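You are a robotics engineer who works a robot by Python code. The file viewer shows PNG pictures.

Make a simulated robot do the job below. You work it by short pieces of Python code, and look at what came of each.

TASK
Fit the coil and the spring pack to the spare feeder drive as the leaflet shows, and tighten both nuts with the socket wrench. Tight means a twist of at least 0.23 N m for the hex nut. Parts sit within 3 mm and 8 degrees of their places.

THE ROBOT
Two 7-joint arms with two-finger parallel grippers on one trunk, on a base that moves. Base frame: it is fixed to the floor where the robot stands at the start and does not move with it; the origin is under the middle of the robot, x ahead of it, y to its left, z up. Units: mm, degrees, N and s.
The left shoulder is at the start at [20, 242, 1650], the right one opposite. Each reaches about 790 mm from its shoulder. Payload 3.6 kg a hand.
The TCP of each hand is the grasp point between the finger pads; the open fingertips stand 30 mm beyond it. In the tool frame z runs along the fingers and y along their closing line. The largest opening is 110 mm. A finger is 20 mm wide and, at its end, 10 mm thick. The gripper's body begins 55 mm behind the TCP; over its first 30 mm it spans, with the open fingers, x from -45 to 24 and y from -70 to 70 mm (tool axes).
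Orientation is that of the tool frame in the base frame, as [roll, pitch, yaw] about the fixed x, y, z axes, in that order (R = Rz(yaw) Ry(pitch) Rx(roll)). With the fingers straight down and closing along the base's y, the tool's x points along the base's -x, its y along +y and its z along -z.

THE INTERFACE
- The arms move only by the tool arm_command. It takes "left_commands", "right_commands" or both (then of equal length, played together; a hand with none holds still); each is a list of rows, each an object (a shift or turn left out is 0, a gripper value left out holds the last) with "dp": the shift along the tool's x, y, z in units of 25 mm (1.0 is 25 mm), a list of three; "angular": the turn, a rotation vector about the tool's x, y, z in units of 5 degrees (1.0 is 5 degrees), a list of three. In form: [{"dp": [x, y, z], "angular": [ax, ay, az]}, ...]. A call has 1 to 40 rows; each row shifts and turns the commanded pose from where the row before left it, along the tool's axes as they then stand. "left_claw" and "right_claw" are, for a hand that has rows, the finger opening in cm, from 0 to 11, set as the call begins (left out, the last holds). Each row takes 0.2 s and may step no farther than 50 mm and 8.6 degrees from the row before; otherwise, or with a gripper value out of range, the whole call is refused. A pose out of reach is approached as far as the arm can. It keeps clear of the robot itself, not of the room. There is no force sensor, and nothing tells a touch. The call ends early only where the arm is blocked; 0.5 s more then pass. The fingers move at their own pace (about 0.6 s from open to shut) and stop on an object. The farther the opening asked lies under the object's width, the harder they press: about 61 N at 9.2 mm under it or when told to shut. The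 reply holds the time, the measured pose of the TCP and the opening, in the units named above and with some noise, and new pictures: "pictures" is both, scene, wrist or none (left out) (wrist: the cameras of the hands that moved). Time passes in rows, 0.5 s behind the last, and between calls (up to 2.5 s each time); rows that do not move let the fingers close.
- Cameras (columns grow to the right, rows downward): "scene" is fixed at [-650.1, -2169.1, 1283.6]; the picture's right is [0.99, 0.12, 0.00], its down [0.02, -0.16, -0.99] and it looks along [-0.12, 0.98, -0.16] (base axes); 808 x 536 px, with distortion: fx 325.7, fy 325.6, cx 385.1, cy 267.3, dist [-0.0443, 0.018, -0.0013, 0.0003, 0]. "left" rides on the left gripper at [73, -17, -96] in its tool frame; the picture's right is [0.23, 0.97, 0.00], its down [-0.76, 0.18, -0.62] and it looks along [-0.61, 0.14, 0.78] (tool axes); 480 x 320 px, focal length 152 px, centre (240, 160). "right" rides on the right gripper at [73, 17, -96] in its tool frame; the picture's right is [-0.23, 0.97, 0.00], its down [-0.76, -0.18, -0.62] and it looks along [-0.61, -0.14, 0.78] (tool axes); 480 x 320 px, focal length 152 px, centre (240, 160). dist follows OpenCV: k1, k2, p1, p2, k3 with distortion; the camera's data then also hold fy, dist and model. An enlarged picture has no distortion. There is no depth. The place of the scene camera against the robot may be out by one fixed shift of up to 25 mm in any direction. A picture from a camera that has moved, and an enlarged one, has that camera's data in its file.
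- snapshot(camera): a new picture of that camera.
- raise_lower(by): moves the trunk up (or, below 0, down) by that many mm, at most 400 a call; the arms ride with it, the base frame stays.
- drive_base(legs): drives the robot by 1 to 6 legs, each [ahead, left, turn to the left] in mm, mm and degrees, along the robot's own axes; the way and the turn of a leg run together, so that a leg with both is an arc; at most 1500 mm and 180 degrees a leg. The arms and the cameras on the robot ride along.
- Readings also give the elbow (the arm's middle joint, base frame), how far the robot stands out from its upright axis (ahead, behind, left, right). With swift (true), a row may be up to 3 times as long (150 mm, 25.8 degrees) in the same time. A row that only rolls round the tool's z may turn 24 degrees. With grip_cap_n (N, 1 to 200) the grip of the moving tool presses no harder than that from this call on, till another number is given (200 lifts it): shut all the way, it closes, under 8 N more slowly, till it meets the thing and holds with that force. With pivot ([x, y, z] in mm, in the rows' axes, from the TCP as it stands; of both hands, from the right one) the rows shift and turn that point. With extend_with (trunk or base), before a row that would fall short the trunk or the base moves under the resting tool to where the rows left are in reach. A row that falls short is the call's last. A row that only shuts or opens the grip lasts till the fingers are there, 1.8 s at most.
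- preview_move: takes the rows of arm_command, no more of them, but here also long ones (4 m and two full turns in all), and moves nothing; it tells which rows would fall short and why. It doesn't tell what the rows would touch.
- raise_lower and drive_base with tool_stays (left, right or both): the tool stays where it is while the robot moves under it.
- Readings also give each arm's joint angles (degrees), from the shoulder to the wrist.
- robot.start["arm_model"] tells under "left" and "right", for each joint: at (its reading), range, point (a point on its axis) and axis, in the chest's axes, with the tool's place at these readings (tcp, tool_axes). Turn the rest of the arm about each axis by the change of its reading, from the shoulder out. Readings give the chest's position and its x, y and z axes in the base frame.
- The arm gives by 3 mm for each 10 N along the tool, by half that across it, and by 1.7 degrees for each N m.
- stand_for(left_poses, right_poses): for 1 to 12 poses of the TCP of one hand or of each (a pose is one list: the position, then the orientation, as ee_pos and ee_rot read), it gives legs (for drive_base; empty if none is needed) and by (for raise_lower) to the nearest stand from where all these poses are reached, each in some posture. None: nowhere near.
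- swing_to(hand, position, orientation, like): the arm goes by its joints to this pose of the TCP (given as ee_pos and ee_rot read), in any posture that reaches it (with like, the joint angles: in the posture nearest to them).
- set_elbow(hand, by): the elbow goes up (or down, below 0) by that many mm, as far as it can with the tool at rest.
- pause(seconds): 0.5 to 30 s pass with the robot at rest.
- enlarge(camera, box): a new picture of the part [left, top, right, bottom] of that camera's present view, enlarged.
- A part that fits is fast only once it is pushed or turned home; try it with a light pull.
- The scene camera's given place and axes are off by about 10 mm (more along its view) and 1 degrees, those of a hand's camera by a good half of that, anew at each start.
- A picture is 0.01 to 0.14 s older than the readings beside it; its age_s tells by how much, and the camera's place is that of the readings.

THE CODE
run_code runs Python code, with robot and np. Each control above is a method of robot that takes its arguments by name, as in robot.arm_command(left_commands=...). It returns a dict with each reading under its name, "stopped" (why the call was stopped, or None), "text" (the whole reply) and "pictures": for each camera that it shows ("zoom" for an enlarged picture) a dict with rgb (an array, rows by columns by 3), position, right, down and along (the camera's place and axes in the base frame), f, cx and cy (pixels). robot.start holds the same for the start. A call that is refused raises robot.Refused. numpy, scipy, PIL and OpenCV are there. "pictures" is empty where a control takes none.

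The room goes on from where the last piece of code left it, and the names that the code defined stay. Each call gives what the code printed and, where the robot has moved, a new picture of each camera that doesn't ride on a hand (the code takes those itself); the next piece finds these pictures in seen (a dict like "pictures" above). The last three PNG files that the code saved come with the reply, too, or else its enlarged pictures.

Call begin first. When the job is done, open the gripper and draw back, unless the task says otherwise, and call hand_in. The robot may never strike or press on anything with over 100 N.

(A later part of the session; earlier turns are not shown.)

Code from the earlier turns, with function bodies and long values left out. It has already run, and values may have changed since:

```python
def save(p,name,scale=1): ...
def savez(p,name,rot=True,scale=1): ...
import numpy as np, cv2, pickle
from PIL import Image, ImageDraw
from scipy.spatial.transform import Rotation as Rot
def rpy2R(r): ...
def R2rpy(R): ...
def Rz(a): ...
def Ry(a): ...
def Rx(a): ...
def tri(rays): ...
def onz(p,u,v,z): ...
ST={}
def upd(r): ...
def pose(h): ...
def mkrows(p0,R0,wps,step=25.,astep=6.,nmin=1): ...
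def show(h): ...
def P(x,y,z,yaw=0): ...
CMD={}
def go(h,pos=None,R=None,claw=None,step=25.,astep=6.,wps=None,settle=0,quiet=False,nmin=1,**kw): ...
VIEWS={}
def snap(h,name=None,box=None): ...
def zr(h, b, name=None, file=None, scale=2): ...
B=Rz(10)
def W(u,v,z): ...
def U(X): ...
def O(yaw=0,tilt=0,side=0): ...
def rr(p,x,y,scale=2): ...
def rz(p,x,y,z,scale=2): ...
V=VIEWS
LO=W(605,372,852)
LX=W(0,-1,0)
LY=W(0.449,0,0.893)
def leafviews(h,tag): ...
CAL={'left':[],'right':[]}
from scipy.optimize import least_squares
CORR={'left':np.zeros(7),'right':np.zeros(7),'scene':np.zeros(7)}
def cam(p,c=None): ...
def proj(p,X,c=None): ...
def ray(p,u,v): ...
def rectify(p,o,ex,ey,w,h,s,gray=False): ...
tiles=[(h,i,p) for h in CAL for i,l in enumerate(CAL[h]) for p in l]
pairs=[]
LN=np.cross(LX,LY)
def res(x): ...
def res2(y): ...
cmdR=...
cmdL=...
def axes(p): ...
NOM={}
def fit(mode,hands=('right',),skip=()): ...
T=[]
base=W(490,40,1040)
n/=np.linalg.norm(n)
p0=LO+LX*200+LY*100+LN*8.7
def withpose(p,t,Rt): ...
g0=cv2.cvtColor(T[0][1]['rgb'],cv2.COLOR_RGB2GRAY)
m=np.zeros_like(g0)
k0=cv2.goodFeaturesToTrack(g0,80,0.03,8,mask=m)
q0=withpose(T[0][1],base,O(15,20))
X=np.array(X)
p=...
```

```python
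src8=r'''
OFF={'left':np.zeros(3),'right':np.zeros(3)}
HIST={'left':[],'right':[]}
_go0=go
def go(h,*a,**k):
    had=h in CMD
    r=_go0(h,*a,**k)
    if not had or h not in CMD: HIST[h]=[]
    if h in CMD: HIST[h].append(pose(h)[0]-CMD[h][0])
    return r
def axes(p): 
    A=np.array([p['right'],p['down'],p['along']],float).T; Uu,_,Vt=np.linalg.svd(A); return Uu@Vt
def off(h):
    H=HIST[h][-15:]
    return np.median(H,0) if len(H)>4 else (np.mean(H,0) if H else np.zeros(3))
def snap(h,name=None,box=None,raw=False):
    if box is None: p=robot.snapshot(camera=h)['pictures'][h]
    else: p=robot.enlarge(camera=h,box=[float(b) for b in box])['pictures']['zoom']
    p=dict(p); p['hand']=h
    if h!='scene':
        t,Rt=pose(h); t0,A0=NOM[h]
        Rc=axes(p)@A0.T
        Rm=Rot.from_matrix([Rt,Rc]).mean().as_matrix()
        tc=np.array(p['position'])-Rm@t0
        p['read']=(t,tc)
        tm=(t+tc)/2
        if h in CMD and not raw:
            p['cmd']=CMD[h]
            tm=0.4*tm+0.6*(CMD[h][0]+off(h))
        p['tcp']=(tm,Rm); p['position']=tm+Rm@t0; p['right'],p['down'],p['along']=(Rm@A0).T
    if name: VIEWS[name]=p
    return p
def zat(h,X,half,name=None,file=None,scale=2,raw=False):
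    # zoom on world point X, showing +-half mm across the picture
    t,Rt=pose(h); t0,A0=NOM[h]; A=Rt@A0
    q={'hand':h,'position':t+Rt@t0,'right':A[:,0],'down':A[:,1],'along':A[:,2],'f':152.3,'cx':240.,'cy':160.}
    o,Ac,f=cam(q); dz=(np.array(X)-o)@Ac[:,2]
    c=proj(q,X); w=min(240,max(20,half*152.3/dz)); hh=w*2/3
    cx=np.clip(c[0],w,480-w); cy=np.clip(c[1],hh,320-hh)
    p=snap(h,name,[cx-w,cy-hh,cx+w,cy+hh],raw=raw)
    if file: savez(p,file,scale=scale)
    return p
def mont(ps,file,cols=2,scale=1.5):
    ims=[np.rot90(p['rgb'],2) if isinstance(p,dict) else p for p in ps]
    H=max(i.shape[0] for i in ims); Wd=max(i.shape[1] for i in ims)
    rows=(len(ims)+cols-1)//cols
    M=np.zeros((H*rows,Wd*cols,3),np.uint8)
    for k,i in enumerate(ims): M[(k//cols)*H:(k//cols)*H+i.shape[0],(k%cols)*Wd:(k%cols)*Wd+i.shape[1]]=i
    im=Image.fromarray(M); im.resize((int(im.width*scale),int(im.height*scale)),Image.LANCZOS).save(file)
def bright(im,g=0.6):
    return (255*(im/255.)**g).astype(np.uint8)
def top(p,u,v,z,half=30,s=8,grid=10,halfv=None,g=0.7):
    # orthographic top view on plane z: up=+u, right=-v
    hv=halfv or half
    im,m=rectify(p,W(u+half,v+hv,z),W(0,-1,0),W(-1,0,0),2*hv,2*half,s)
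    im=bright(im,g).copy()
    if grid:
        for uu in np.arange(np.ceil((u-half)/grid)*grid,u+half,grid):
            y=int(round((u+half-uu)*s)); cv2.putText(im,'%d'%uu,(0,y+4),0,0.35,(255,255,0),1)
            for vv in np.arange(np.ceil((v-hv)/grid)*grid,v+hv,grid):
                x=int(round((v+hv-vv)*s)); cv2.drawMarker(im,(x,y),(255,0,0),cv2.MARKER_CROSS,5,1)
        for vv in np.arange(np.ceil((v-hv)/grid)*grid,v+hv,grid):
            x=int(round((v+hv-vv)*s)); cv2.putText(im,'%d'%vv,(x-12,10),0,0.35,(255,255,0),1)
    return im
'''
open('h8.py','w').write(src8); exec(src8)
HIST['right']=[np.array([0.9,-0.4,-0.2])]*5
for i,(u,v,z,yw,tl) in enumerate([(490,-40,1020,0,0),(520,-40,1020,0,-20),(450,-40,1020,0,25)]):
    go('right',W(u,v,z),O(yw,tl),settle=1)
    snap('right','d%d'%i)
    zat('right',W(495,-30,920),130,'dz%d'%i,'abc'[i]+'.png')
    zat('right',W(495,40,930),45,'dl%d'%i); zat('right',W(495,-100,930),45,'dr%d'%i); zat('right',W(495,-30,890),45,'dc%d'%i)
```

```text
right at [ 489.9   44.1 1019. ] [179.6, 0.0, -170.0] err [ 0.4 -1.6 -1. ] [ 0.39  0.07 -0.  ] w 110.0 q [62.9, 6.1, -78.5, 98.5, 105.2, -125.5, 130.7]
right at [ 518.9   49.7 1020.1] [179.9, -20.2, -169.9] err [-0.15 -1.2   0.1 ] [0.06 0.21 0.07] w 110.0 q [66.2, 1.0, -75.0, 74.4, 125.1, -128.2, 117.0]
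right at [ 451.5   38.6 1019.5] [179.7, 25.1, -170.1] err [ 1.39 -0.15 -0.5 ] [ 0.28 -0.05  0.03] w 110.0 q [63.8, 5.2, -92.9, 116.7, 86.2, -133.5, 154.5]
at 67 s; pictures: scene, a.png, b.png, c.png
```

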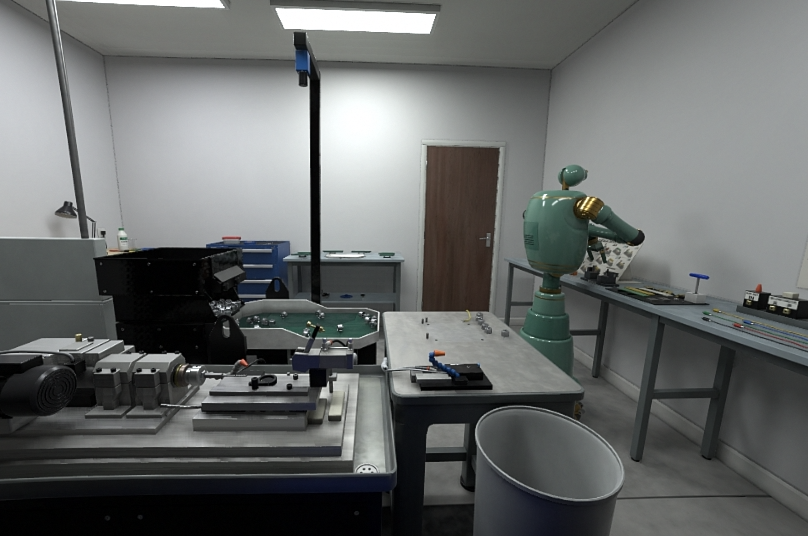

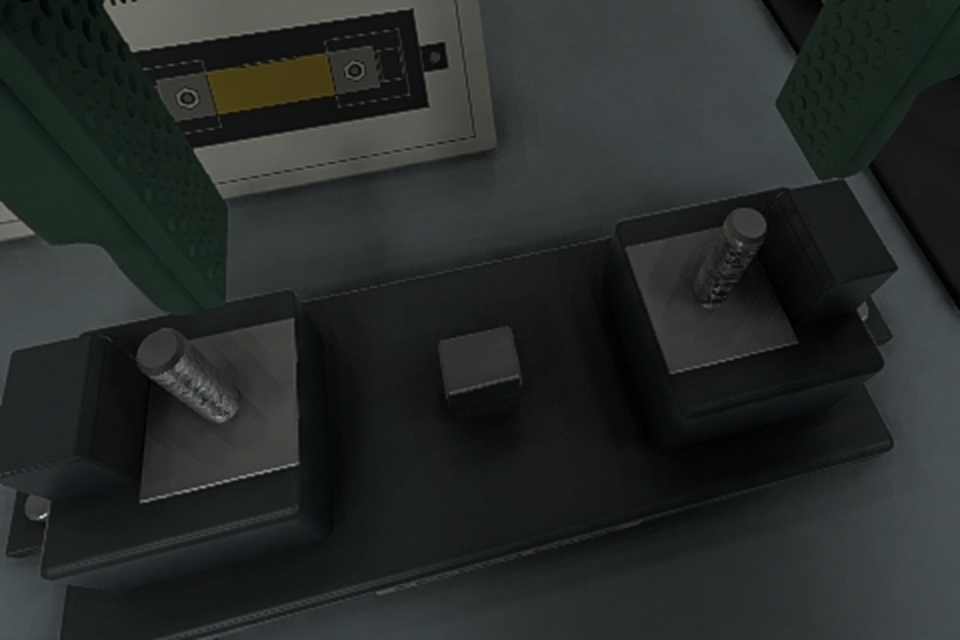

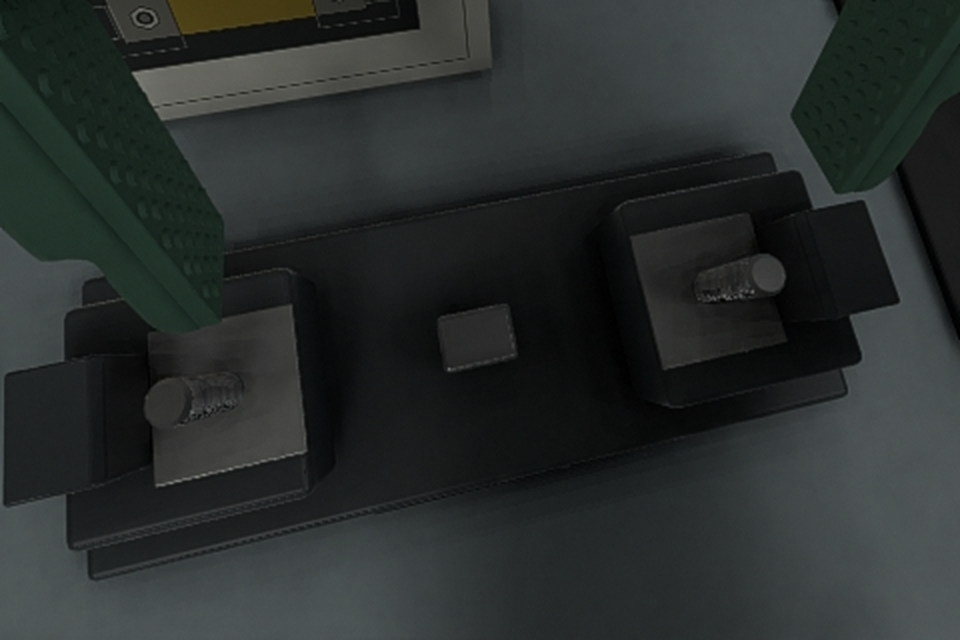

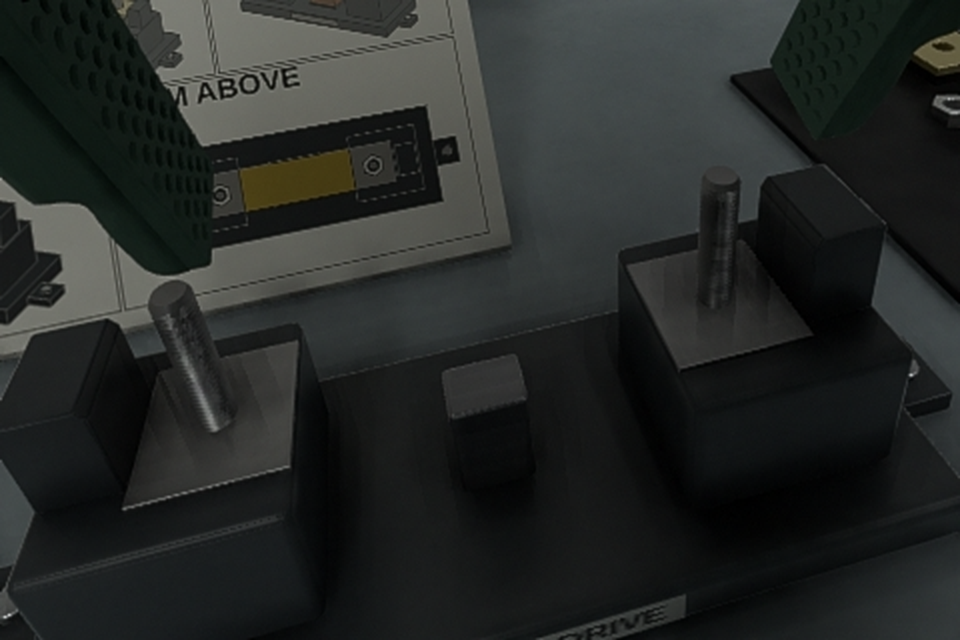

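```python
def T3(obs):
    X,e=tri([rr(VIEWS[k],x,y) for k,x,y in obs]); return U(X),e
Z=['dz0','dz1','dz2']
D={'studL':[(159,350),(167,402),(169,295)],'studR':[(745,225),(768,273),(721,176)],
'seatL_ni':[(298,464),(306,452),(290,468)],'seatL_no':[(140,501),(155,486),(123,509)],'seatL_fi':[(294,319),(292,305),(299,341)],
'seatR_ni':[(672,373),(664,368),(680,367)],'seatR_no':[(797,343),(787,342),(812,335)],'seatR_fi':[(626,246),(631,235),(627,264)],
'core_fl':[(439,340),(438,315),(442,370)],'core_fr':[(512,326),(509,303),(517,353)],'core_nl':[(446,393),(445,371),(449,416)],'core_nr':[(521,377),(517,357),(528,398)],
'stopR_no':[(897,267),(899,302),(886,225)],'stopR_fo':[(845,181),(863,200),(823,164)],
'pedR_no':[(884,368),(861,360),(911,355)],'pedL_no':[(43,574),(69,546),(10,585)],'pedL_fi':[(294,291),(289,268),(298,324)]}
for k,v in D.items(): print(k,*T3([(z,*xy) for z,xy in zip(Z,v)]))
print(T3([('dz0',496,149),('dz1',492,69),('dz2',511,245)]))
print('baseR',T3([('dz0',893,443),('dz1',847,394)]))
mont([VIEWS[k] for k in('dl0','dr0','dl1','dr1','dl2','dr2')],'a.png')
```

```text
studL [492.27  40.47 953.78] [0.62, 0.81, 0.3]
studR [491.68 -96.39 954.22] [0.97, 0.67, 0.32]
seatL_ni [473.02  21.68 910.68] [0.73, 0.61, 0.26]
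seatL_no [473.38  59.54 910.8 ] [0.73, 0.69, 0.33]
seatL_fi [510.78  21.14 911.04] [0.74, 0.66, 0.22]
seatR_ni [472.86 -77.93 911.13] [0.37, 0.37, 0.18]
seatR_no [ 472.29 -115.08  911.44] [0.73, 0.64, 0.29]
seatR_fi [510.89 -77.91 911.51] [0.63, 0.58, 0.27]
core_fl [500.46 -17.59 897.79] [0.54, 0.85, 0.45]
core_fr [499.52 -39.53 898.37] [0.39, 0.43, 0.21]
core_nl [484.71 -17.18 898.93] [0.69, 0.62, 0.26]
core_nr [484.13 -38.81 898.92] [0.67, 0.42, 0.29]
stopR_no [ 477.86 -136.25  938.78] [0.73, 0.38, 0.4]
stopR_fo [ 504.73 -136.28  938.95] [0.24, 0.01, 0.22]
pedR_no [ 462.08 -137.42  907.52] [0.38, 0.4, 0.04]
pedL_no [463.93  81.29 908.37] [0.38, 0.54, 0.19]
pedL_fi [521.49  22.13 906.58] [0.38, 1.04, 0.76]
(array([591.04, -54.38, 854.65]), [0.89, 0.89, 0.27])
baseR (array([ 447.65, -149.77,  868.83]), [0.13, 0.13])
at 67 s; pictures: a.png
```

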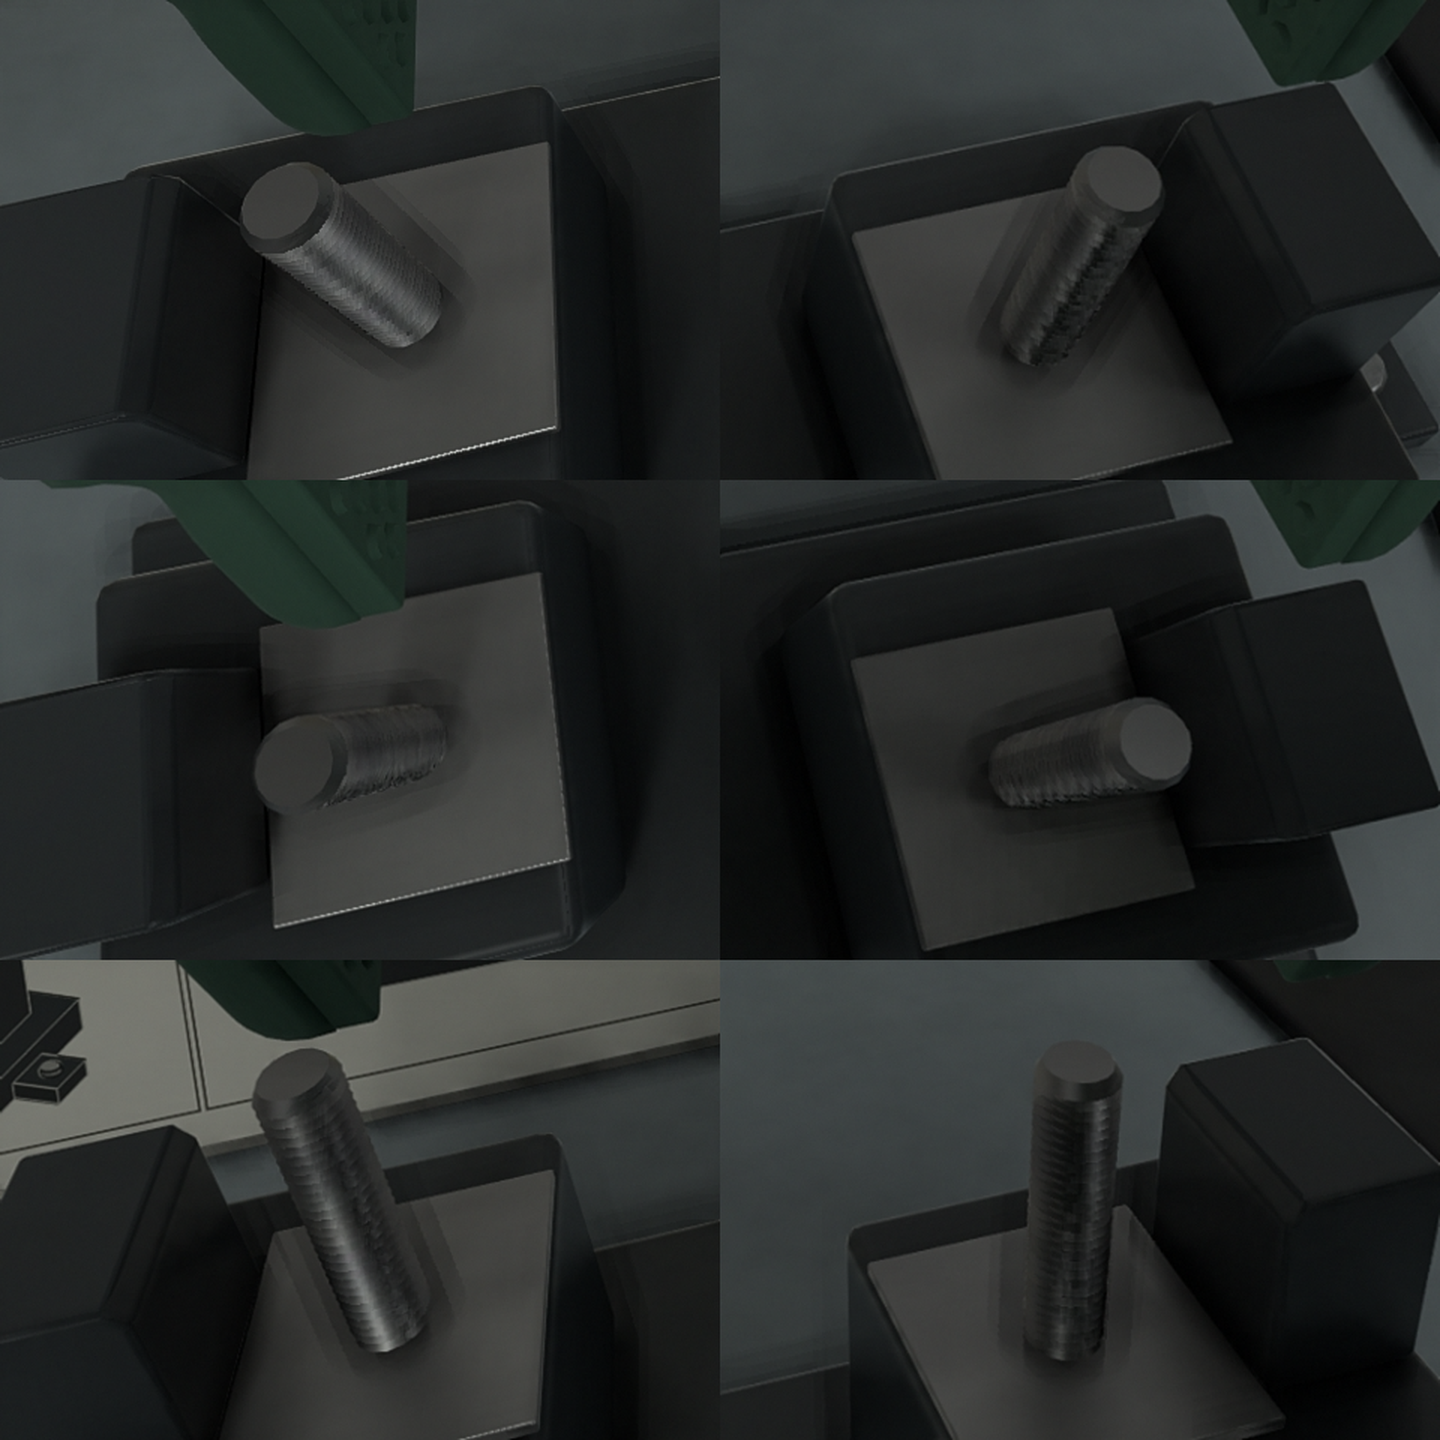

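```python
go('right',W(490,-200,1030),O(0,0))
for i,(u,v,z,yw,tl) in enumerate([(510,-390,1010,0,0),(600,-300,1010,0,-5),(600,-440,1040,0,5)]):
    go('right',W(u,v,z),O(yw,tl),settle=1)
    savez(snap('right','m%d'%i),'abc'[i]+'.png',scale=2)
    for nm,X,hf in [('green',(460,-365,865),110),('yellow',(520,-335,865),110),('white',(580,-360,865),110),('b12',(650,-275,865),70),('b34',(645,-400,865),70),('cl',(480,-500,860),80),('nut1',(615,-300,860),30),('nut2',(590,-480,860),45),('wr',(650,-500,930),110)]:
        zat('right',W(*X),hf,'m%d_%s'%(i,nm))
```

```text
right at [ 518.7 -113.4 1029. ] [179.5, -0.1, -169.6] err [ 1.41 -1.53 -1.  ] [0.47 0.19 0.4 ] w 110.0 q [62.2, 35.4, -75.2, 119.4, 107.9, -121.1, 120.1]
right at [ 571.3 -297.1 1007.9] [179.6, 0.0, -169.6] err [ 1.33 -1.59 -2.1 ] [0.39 0.07 0.4 ] w 110.0 q [49.5, 63.7, -61.4, 116.3, 102.7, -105.9, 81.4]
right at [ 644.5 -192.3 1008.8] [179.7, -5.0, -169.7] err [ 1.52 -1.05 -1.2 ] [0.29 0.05 0.27] w 110.0 q [61.2, 38.5, -66.1, 91.5, 109.7, -118.8, 87.3]
right at [ 668.5 -330.  1038.7] [179.6, 4.9, -169.7] err [ 1.21 -0.87 -1.3 ] [0.37 0.17 0.33] w 110.0 q [55.1, 58.7, -55.8, 97.5, 103.6, -107.4, 66.5]
at 74 s; pictures: scene, a.png, b.png, c.png
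```

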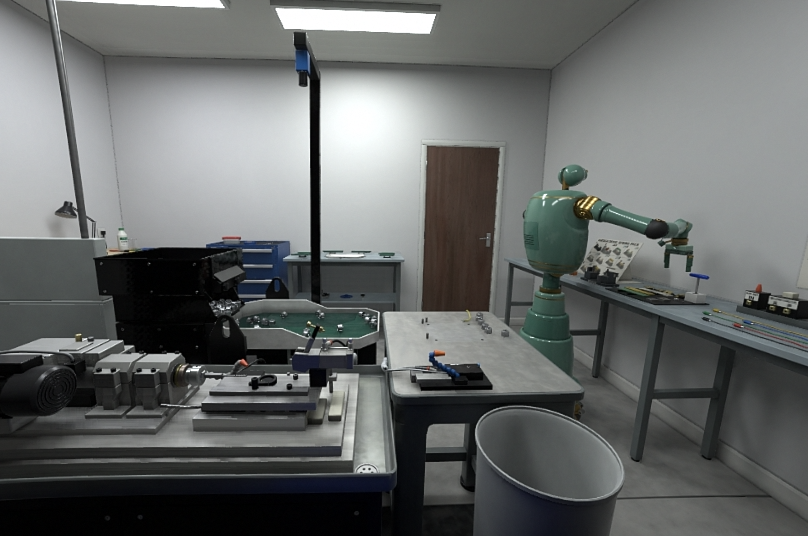

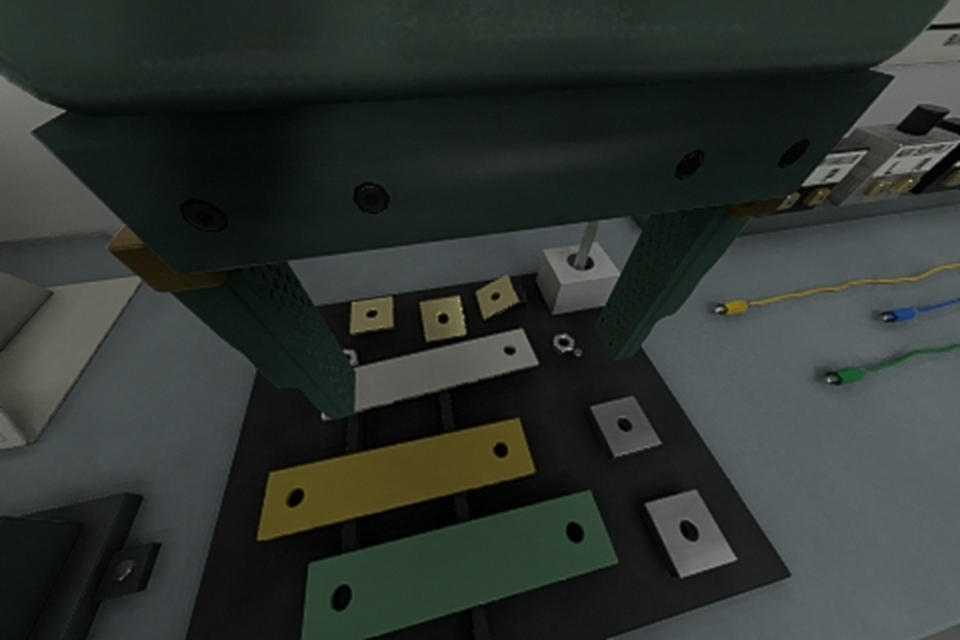

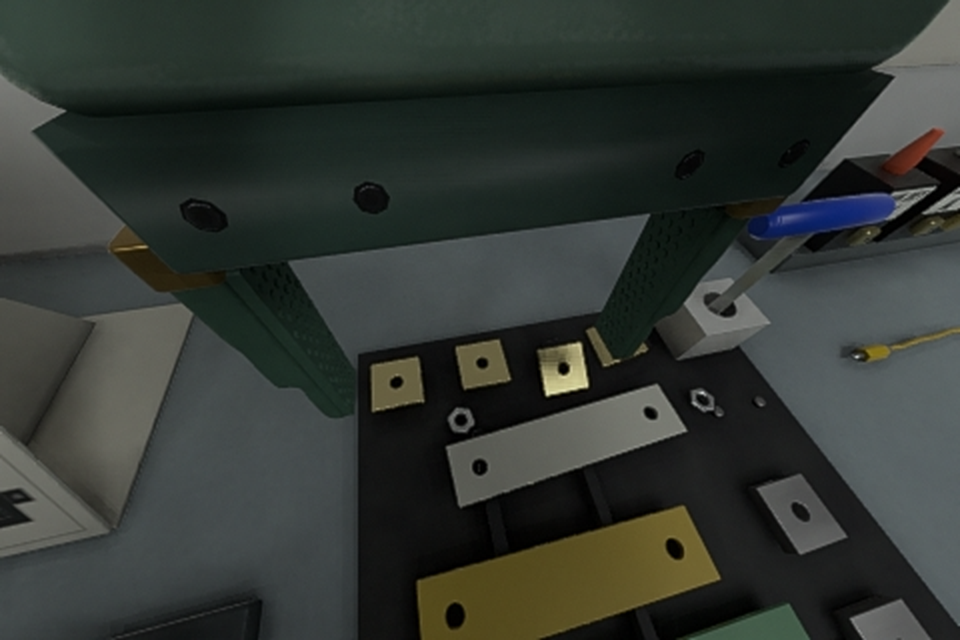

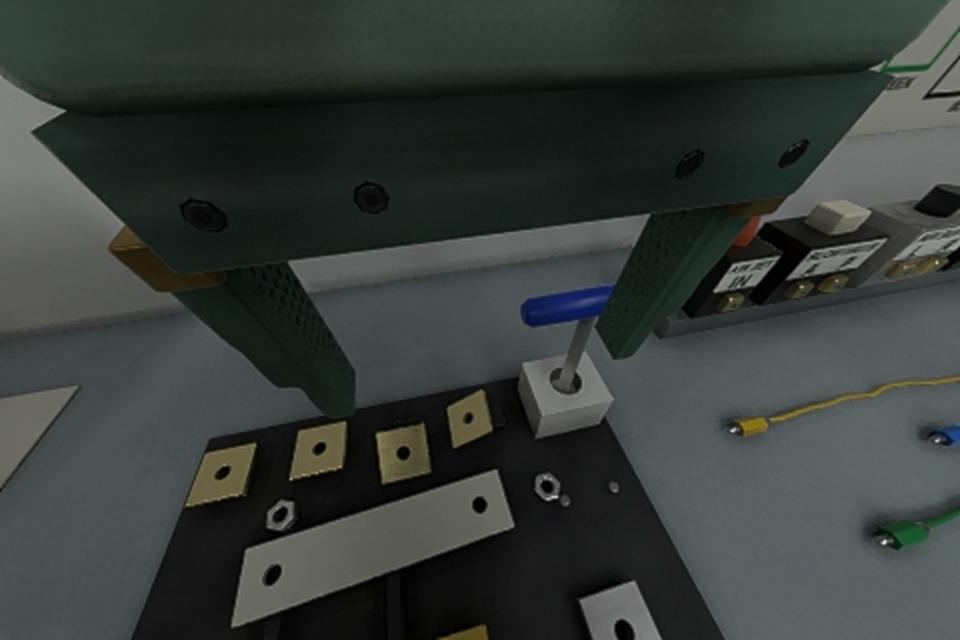

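```python
D={'y1':[('m0',295,497),('m1',455,614),('r2',413,434)],'y2':[('m0',500,450),('m1',675,548),('r2',557,402)],
'g1':[('m0',341,597),('r2',460,495)],'g2':[('m0',574,532),('r2',616,455)],
'w1':[('m1',480,466),('m2',272,574)],'w2':[('m0',510,350),('m1',651,413),('m2',479,504)],
'b1':[('m1',396,382),('m2',223,472)],'b2':[('m0',372,314),('m1',482,363),('m2',320,449)],'b3':[('m0',443,319),('m1',563,368),('m2',403,453)],'b4':[('m0',495,296),('m2',468,417)],
'n1':[('m1',460,419),('m2',281,515)],'n2':[('m0',564,342),('m1',703,399),('m2',547,486)],'pin1':[('m0',578,352),('m1',719,411),('m2',565,500)],'pin2':[('m1',760,401),('m2',615,487)],
'c1':[('m0',625,424),('m1',800,511),('m2',624,629)],'c2':[('m0',689,530),('r2',697,454)],
'hold':[('m0',580,262),('m1',720,304),('m2',565,380)],'hL':[('m1',758,228),('m2',527,313)],'mat_fl':[('m1',359,354),('m2',210,438)]}
for k,v in D.items(): print(k,*T3(v))
mont([bright(np.rot90(VIEWS[k]['rgb'],2)) for k in('m0_b34','m1_b34','m2_b34','m1_b12','m1_nut1','m2_nut1','m1_nut2','m2_nut2')],'a.png')
```

```text
y1 [ 504.96 -264.33  871.2 ] [0.61, 0.52, 0.58]
y2 [ 504.18 -400.78  872.31] [0.3, 0.88, 0.6]
g1 [ 448.59 -296.05  872.65] [0.38, 0.38]
g2 [ 448.34 -432.82  869.56] [0.06, 0.06]
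w1 [ 574.23 -294.37  875.23] [0.5, 0.5]
w2 [ 582.52 -429.92  873.55] [0.56, 0.28, 0.5]
b1 [ 647.05 -243.3   875.35] [0.23, 0.23]
b2 [ 649.63 -313.15  873.47] [0.31, 0.54, 0.55]
b3 [ 632.21 -378.28  870.59] [0.71, 0.92, 0.63]
b4 [ 650.59 -434.69  869.57] [0.03, 0.03]
n1 [ 610.86 -287.17  864.24] [0.83, 0.83]
n2 [ 584.79 -483.11  865.61] [0.36, 0.58, 0.54]
pin1 [ 573.86 -493.5   861.49] [0.17, 0.58, 0.64]
pin2 [ 574.06 -535.63  858.75] [0.72, 0.72]
c1 [ 502.69 -498.15  868.11] [0.24, 0.14, 0.17]
c2 [ 433.6  -504.27  866.8 ] [0.19, 0.19]
hold [ 649.26 -518.57  900.79] [0.41, 0.43, 0.05]
hL [ 650.52 -476.78  987.93] [1.04, 1.04]
mat_fl [ 687.79 -210.74  859.18] [0.11, 0.11]
at 74 s; pictures: a.png
```

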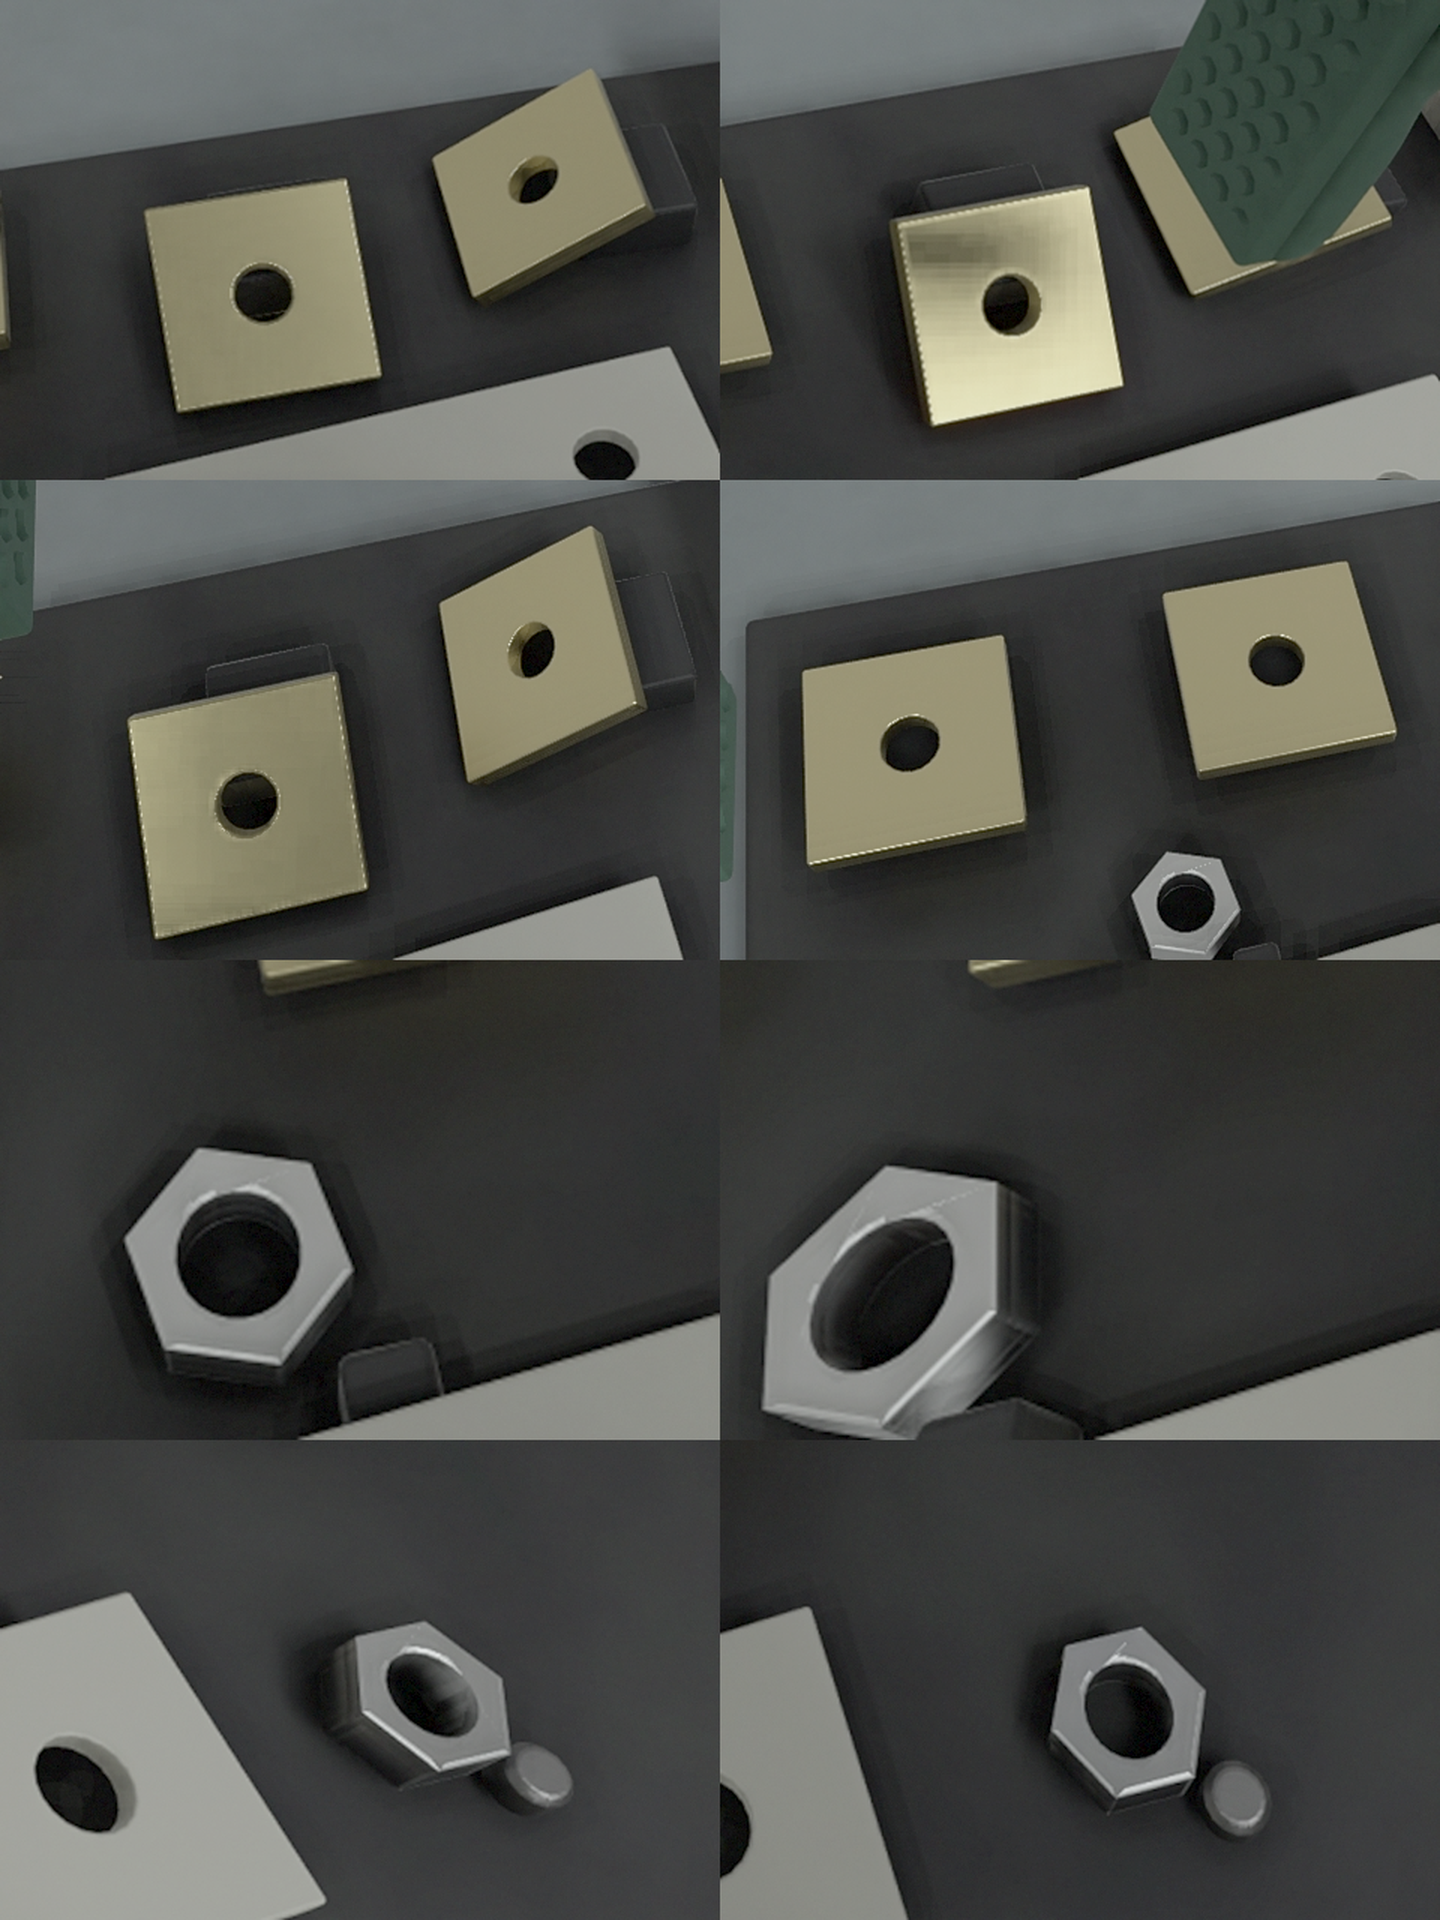

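```python
src9=r'''
from scipy.ndimage import map_coordinates, gaussian_filter
def PR(x):  # bench-frame pose (u,v,z,yaw,rot about u, rot about v) -> world
    return W(*x[:3]), B@Ry(x[5])@Rx(x[4])@Rz(x[3])
def poly_edges(vs,t,Cl,inner=False,sp=1.5,trim=1.2,crease=False):
    # vs: CCW outline on z=0, body down to -t; Cl camera in local frame. returns list of (edge idx,s,level)
    out=[]
    for i in range(len(vs)):
        a=np.array(vs[i],float);b=np.array(vs[(i+1)%len(vs)],float);L=np.linalg.norm(b-a);T=(b-a)/L
        n=np.array([T[1],-T[0]])*(-1 if inner else 1)
        vis=n@(Cl[:2]-a)>0
        for s in np.linspace(trim/L,1-trim/L,int(np.clip(L/sp,4,40))):
            out.append((i,s,1 if (vis and not crease) else 0))
    return out
class Plate:
    # x: 6 pose + (Lu, Lv, t, hole d, hole spacing)
    def __init__(s,nh=1,hexa=False,rect=False): s.nh=nh; s.hexa=hexa; s.rect=rect
    def verts(s,x):
        if s.hexa: return np.array([[np.cos(a),np.sin(a)] for a in np.radians(np.arange(6)*60+30)])*x[6]/np.sqrt(3)
        return np.array([[1,-1],[1,1],[-1,1],[-1,-1]])*np.array([x[6],x[7]])/2
    def hv(s,x): return np.array([[1,-1],[1,1],[-1,1],[-1,-1]])*np.array([x[9],x[10]])/2
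    def centres(s,x): return [np.zeros(2)] if s.nh==1 else [np.array([0,x[10]/2]),np.array([0,-x[10]/2])]
    def select(s,x,C):
        o,R=PR(x); Cl=R.T@(C-o)
        E=np.array(poly_edges(s.verts(x),x[8],Cl,crease=s.hexa or s.rect))
        H=[]
        if s.rect: H=poly_edges(s.hv(x),0,Cl,crease=True)
        else:
          for k,c in enumerate(s.centres(x)):
            for a in np.radians(np.arange(0,360,10)):
                m=np.array([np.cos(a),np.sin(a)]); P=c+m*x[9]/2
                if s.hexa: H.append((k,a,0)); continue
                sh=(Cl[:2]-P)/(Cl[2]+x[8])*x[8]
                if np.linalg.norm(P+sh-c)<x[9]/2-0.15: H.append((k,a,1))
                elif np.linalg.norm(P-sh-c)<x[9]/2-0.15 : H.append((k,a,0))
        return E,np.array(H).reshape(-1,3)
    def pts(s,x,sel):
        E,H=sel; o,R=PR(x)
        def pl(vs,E):
            i=E[:,0].astype(int); a=vs[i]; b=vs[(i+1)%len(vs)]
            return np.c_[a+(b-a)*E[:,1:2],-E[:,2]*x[8]],np.c_[(b-a)/np.linalg.norm(b-a,axis=1)[:,None],np.zeros(len(E))]
        P,T=pl(s.verts(x),E)
        if s.rect: P2,T2=pl(s.hv(x),H)
        else:
            c=np.array(s.centres(x))[H[:,0].astype(int)]; m=np.c_[np.cos(H[:,1]),np.sin(H[:,1])]
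            P2=np.c_[c+m*x[9]/2,-H[:,2]*x[8]]; T2=np.c_[-m[:,1],m[:,0],np.zeros(len(H))]
        return np.vstack([P,P2])@R.T+o,np.vstack([T,T2])@R.T
def hitbox(C,P,lo,hi):
    d=P-C; d[np.abs(d)<1e-9]=1e-9
    t1=(np.array(lo)-C)/d; t2=(np.array(hi)-C)/d
    tn=np.minimum(t1,t2).max(1); tf=np.maximum(t1,t2).min(1)
    return (tn<tf)&(tn<0.999)&(tf>0)
def fingers_hide(p,C,P,tcp=None,w=None):
    t,Rt=tcp or p['tcp']; w=p.get('w',110) if w is None else w
    Cl=Rt.T@(C-t); Pl=(P-t)@Rt; h=np.zeros(len(P),bool)
    for sg in(1,-1):
        for (th,z1,xx) in((13,32,13),(24,5,14)):
            a,b=sorted([sg*(w/2-2),sg*(w/2+th)]); h|=hitbox(Cl,Pl,[-xx,a,-60],[xx,b,z1])
    h|=hitbox(Cl,Pl,[-45,-72,-85],[26,72,-53])
    return h
def efit(views,model,x0,free,radii=(3.,1.5,0.8,0.5),prior=None,hide=None,verbose=True,thr=2.0,draw=None):
    x=np.array(x0,float); free=list(free); x0=x.copy()
    ims=[gaussian_filter(np.sqrt(p['rgb'].astype(np.float32)*255),(1,1,0)) for p in views]
    for rad in radii:
        obs=[]
        for p,im in zip(views,ims):
            C,A,f=cam(p); sel=model.select(x,C); P,T=model.pts(x,sel)
            uv=proj(p,P); tt=proj(p,P+T*0.1)-uv; tt/=np.linalg.norm(tt,axis=1)[:,None]; n=np.c_[-tt[:,1],tt[:,0]]
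            sc=f/np.median((P-C)@A[:,2]); r=max(2.0,rad*sc)
            ss=np.arange(-np.ceil(r)-1,np.ceil(r)+1.01,0.5)
            H,Wd=im.shape[:2]
            ok=(uv[:,0]>r+2)&(uv[:,0]<Wd-r-2)&(uv[:,1]>r+2)&(uv[:,1]<H-r-2)
            if 'tcp' in p: ok&=~fingers_hide(p,C,P)
            if hide is not None: ok&=~hide(p,C,P)
            g=0
            for o_ in(-1.5,0,1.5):
                Q=uv[:,None]+n[:,None]*ss[None,:,None]+tt[:,None]*o_-.5
                g=g+np.stack([map_coordinates(im[...,c],[Q[...,1],Q[...,0]],order=1,mode='nearest') for c in range(3)],-1)/3
            G=np.linalg.norm(g[:,2:]-g[:,:-2],axis=2)/np.sqrt(3); s2=ss[1:-1]
            j=(G*np.exp(-0.5*(s2/(1.2*r))**2)).argmax(1); ok&=(j>0)&(j<len(s2)-1); j=np.clip(j,1,len(s2)-2); ii=np.arange(len(j))
            a,b,c=G[ii,j-1],G[ii,j],G[ii,j+1]; ok&=(b>thr)&(b>=a*0.98)&(b>=c*0.98)
            d=s2[j]+0.5*np.clip(0.5*(a-c)/np.minimum(a-2*b+c,-1e-6),-1,1)
            obs.append((p,sel,ok,uv+n*d[:,None],n,sc,np.minimum(1,b/(3*thr))))
        def f_(y):
            xx=x.copy(); xx[free]=y; out=[]
            for p,sel,ok,q,n,sc,wt in obs:
                out.append((((proj(p,model.pts(xx,sel)[0])-q)*n).sum(1)/sc*wt)[ok])
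            if prior: out.append(np.array([(xx[k]-x0[k])/sg*0.3 for k,sg in prior.items()]))
            return np.concatenate(out)
        s=least_squares(f_,x[free],loss='cauchy',f_scale=max(0.12,rad/4),max_nfev=25); x[free]=s.x
    if verbose: print(x,'n',[int(o[2].sum()) for o in obs],'med %.2f'%np.median(abs(s.fun)))
    if draw is not None:
        for p,sel,ok,q,n,sc,wt in obs:
            im=cv2.resize(bright(p['rgb'],0.7),None,fx=2,fy=2,interpolation=cv2.INTER_CUBIC)
            uv=proj(p,model.pts(x,sel)[0])
            for k in range(len(uv)):
                if np.abs(uv[k]).max()<3000: cv2.circle(im,(int(uv[k,0]*2),int(uv[k,1]*2)),1,(255,0,0) if ok[k] else (0,120,255),-1)
            draw.append(np.ascontiguousarray(np.rot90(im,2)) if p['hand']!='scene' else im)
    return x
_snap0=snap
def snap(h,*a,**k):
    p=_snap0(h,*a,**k)
    if h!='scene': p['w']=ST[h+'_grip_width']
    return p
'''
open('h9.py','w').write(src9); exec(src9)
dr=[]
PL=Plate(1);LF=Plate(2);NUT=Plate(1,hexa=True)
b1=efit([V['m1_b12']],PL,[647,-243.3,874,0,0,0,38,38,4,11,0],[0,1,3,6,7,8,9],draw=dr)
b2=efit([V['m1_b12']],PL,[649.6,-313,874,0,0,0,38,38,4,11,0],[0,1,3,6,7,8,9],draw=dr)
ye=efit([V['m0_yellow']],LF,[504.5,-332.5,872,0,0,0,38,175,3,11,137],[0,1,3,6,7,8,9,10],draw=dr)
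gr=efit([V['m0_green']],LF,[448.5,-364.5,872,0,0,0,38,175,3,11,137],[0,1,3,6,7,8,9,10],draw=dr)
wh=efit([V['m1_white'],V['m2_white']],LF,[578.4,-362,873,3.5,0,0,38,175,3,11,137],[0,1,2,3,6,7,8,9,10],draw=dr)
c1=efit([V['m0_cl']],PL,[502.7,-498,867,0,0,0,38,38,10,11,0],[0,1,3,6,7,8,9],draw=dr)
c2=efit([V['m0_cl']],PL,[433.6,-504.3,867,0,0,0,38,38,10,11,0],[0,1,3,6,7,8,9],draw=dr)
n1=efit([V['m1_nut1'],V['m2_nut1']],NUT,[610.9,-287.2,865,-15,0,0,16,16,8,10,0],[0,1,2,3,6,9],draw=dr)
mont(dr,'a.png',cols=3,scale=0.66)
```

```text
[ 647.19 -243.57  874.     -0.25    0.      0.     38.45   38.43   -1.2    11.13    0.  ] n [127] med 0.01
[ 649.66 -313.25  874.     -0.3     0.      0.     38.38   38.37   -1.07   11.04    0.  ] n [127] med 0.01
[ 504.46 -332.78  872.     -0.21    0.      0.     38.18  175.14    3.62   10.88  136.96] n [189] med 0.02
[ 448.39 -364.29  872.     -0.24    0.      0.     38.37  175.09    3.23   10.88  136.9 ] n [175] med 0.03
[ 577.89 -361.74  873.27    3.54    0.      0.     38.23  174.71    3.36   10.74  136.47] n [122, 189] med 0.04
[ 503.96 -499.95  867.      1.14    0.      0.     35.72   35.55   17.52   14.36    0.  ] n [103] med 0.01
[ 433.72 -503.67  867.     -0.5     0.      0.     37.6    39.01    9.62    9.56    0.  ] n [56] med 0.02
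[ 610.26 -287.85  866.8   -19.96    0.      0.     17.09   16.      8.     10.45    0.  ] n [72, 36] med 0.02
at 74 s; pictures: a.png
```

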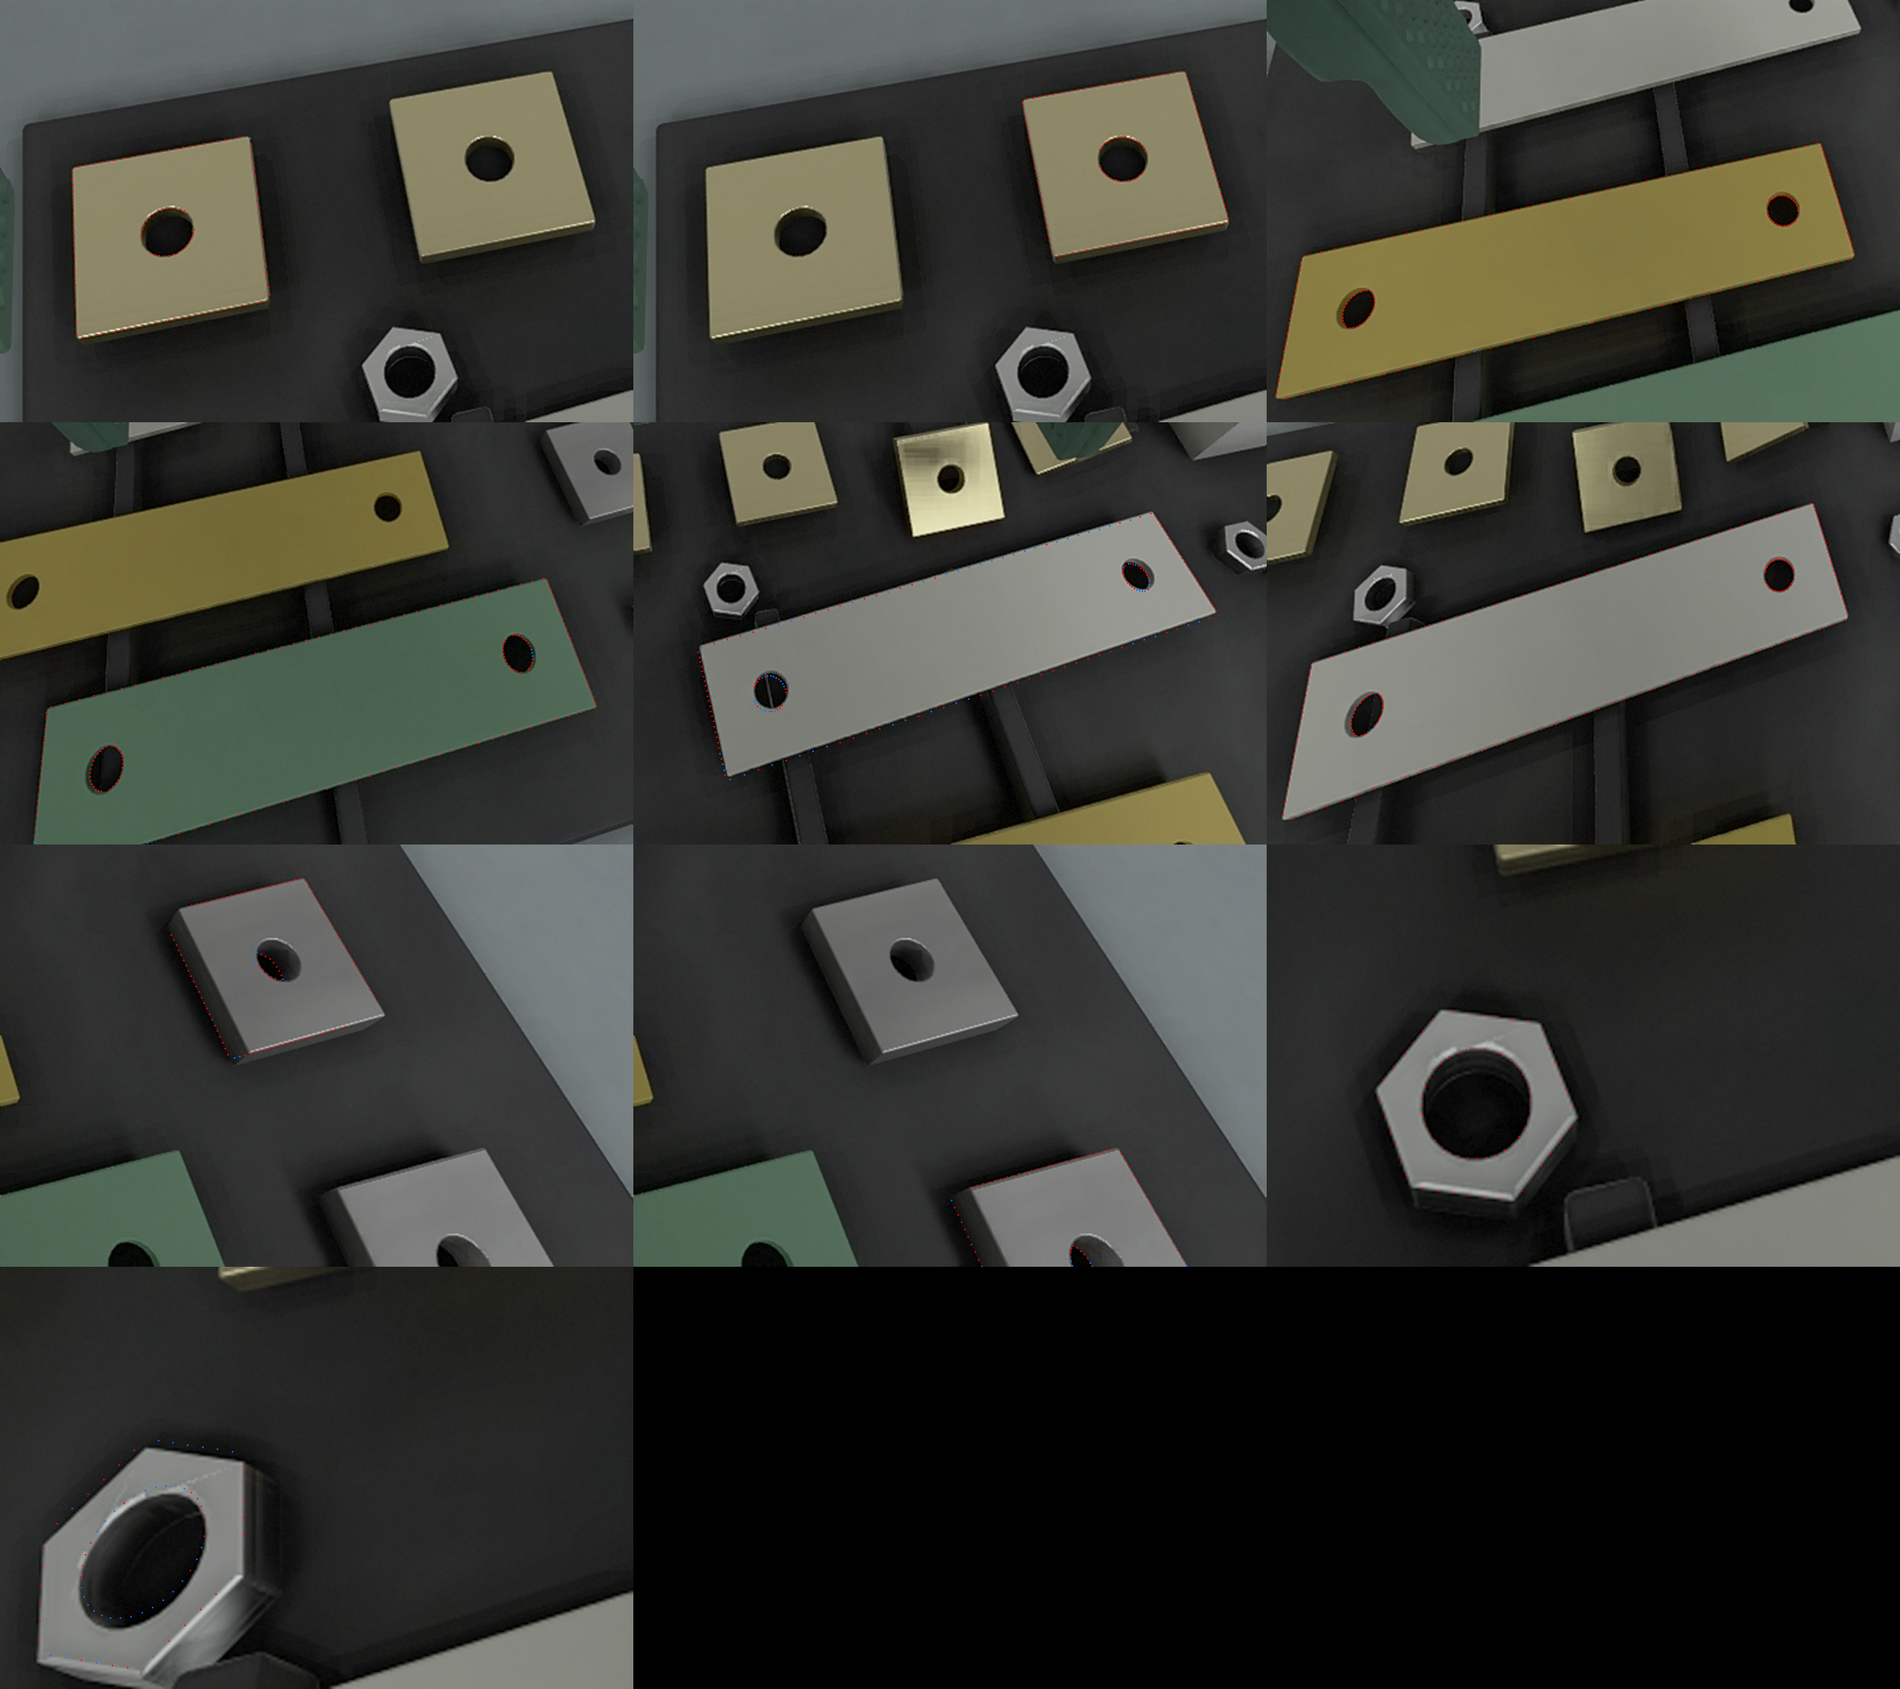

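```python
go('right',W(500,-330,1040),O(0,0))
for i,(u,v,z,yw,tl) in enumerate([(500,245,980,0,-10),(480,235,960,-30,10)]):
    go('left',W(u,v,z),O(yw,tl),settle=1)
    zat('left',W(495,245,875),45,'co%d'%i,'ab'[i]+'.png')
```

```text
right at [ 552.1 -237.1 1039.9] [179.9, 0.2, -169.9] err [ 2.39  1.06 -0.1 ] [ 0.13 -0.18  0.1 ] w 110.0 q [56.2, 56.9, -64.8, 122.6, 108.6, -115.9, 99.0]
left at [450.2 328.3 981.1] [-180.0, -10.3, -169.8] err [0.34 0.2  1.1 ] [-0.05  0.3   0.2 ] w 110.0 q [47.0, 60.0, -60.4, 107.8, 110.6, -113.7, 80.4]
left at [431.4 313.8 960.5] [-179.8, 9.8, 160.0] err [-0.5  -0.98  0.5 ] [-0.12  0.26 -0.03] w 110.0 q [29.8, 69.3, -53.4, 122.5, 81.9, -84.1, 43.9]
at 79 s; pictures: scene, a.png, b.png
```

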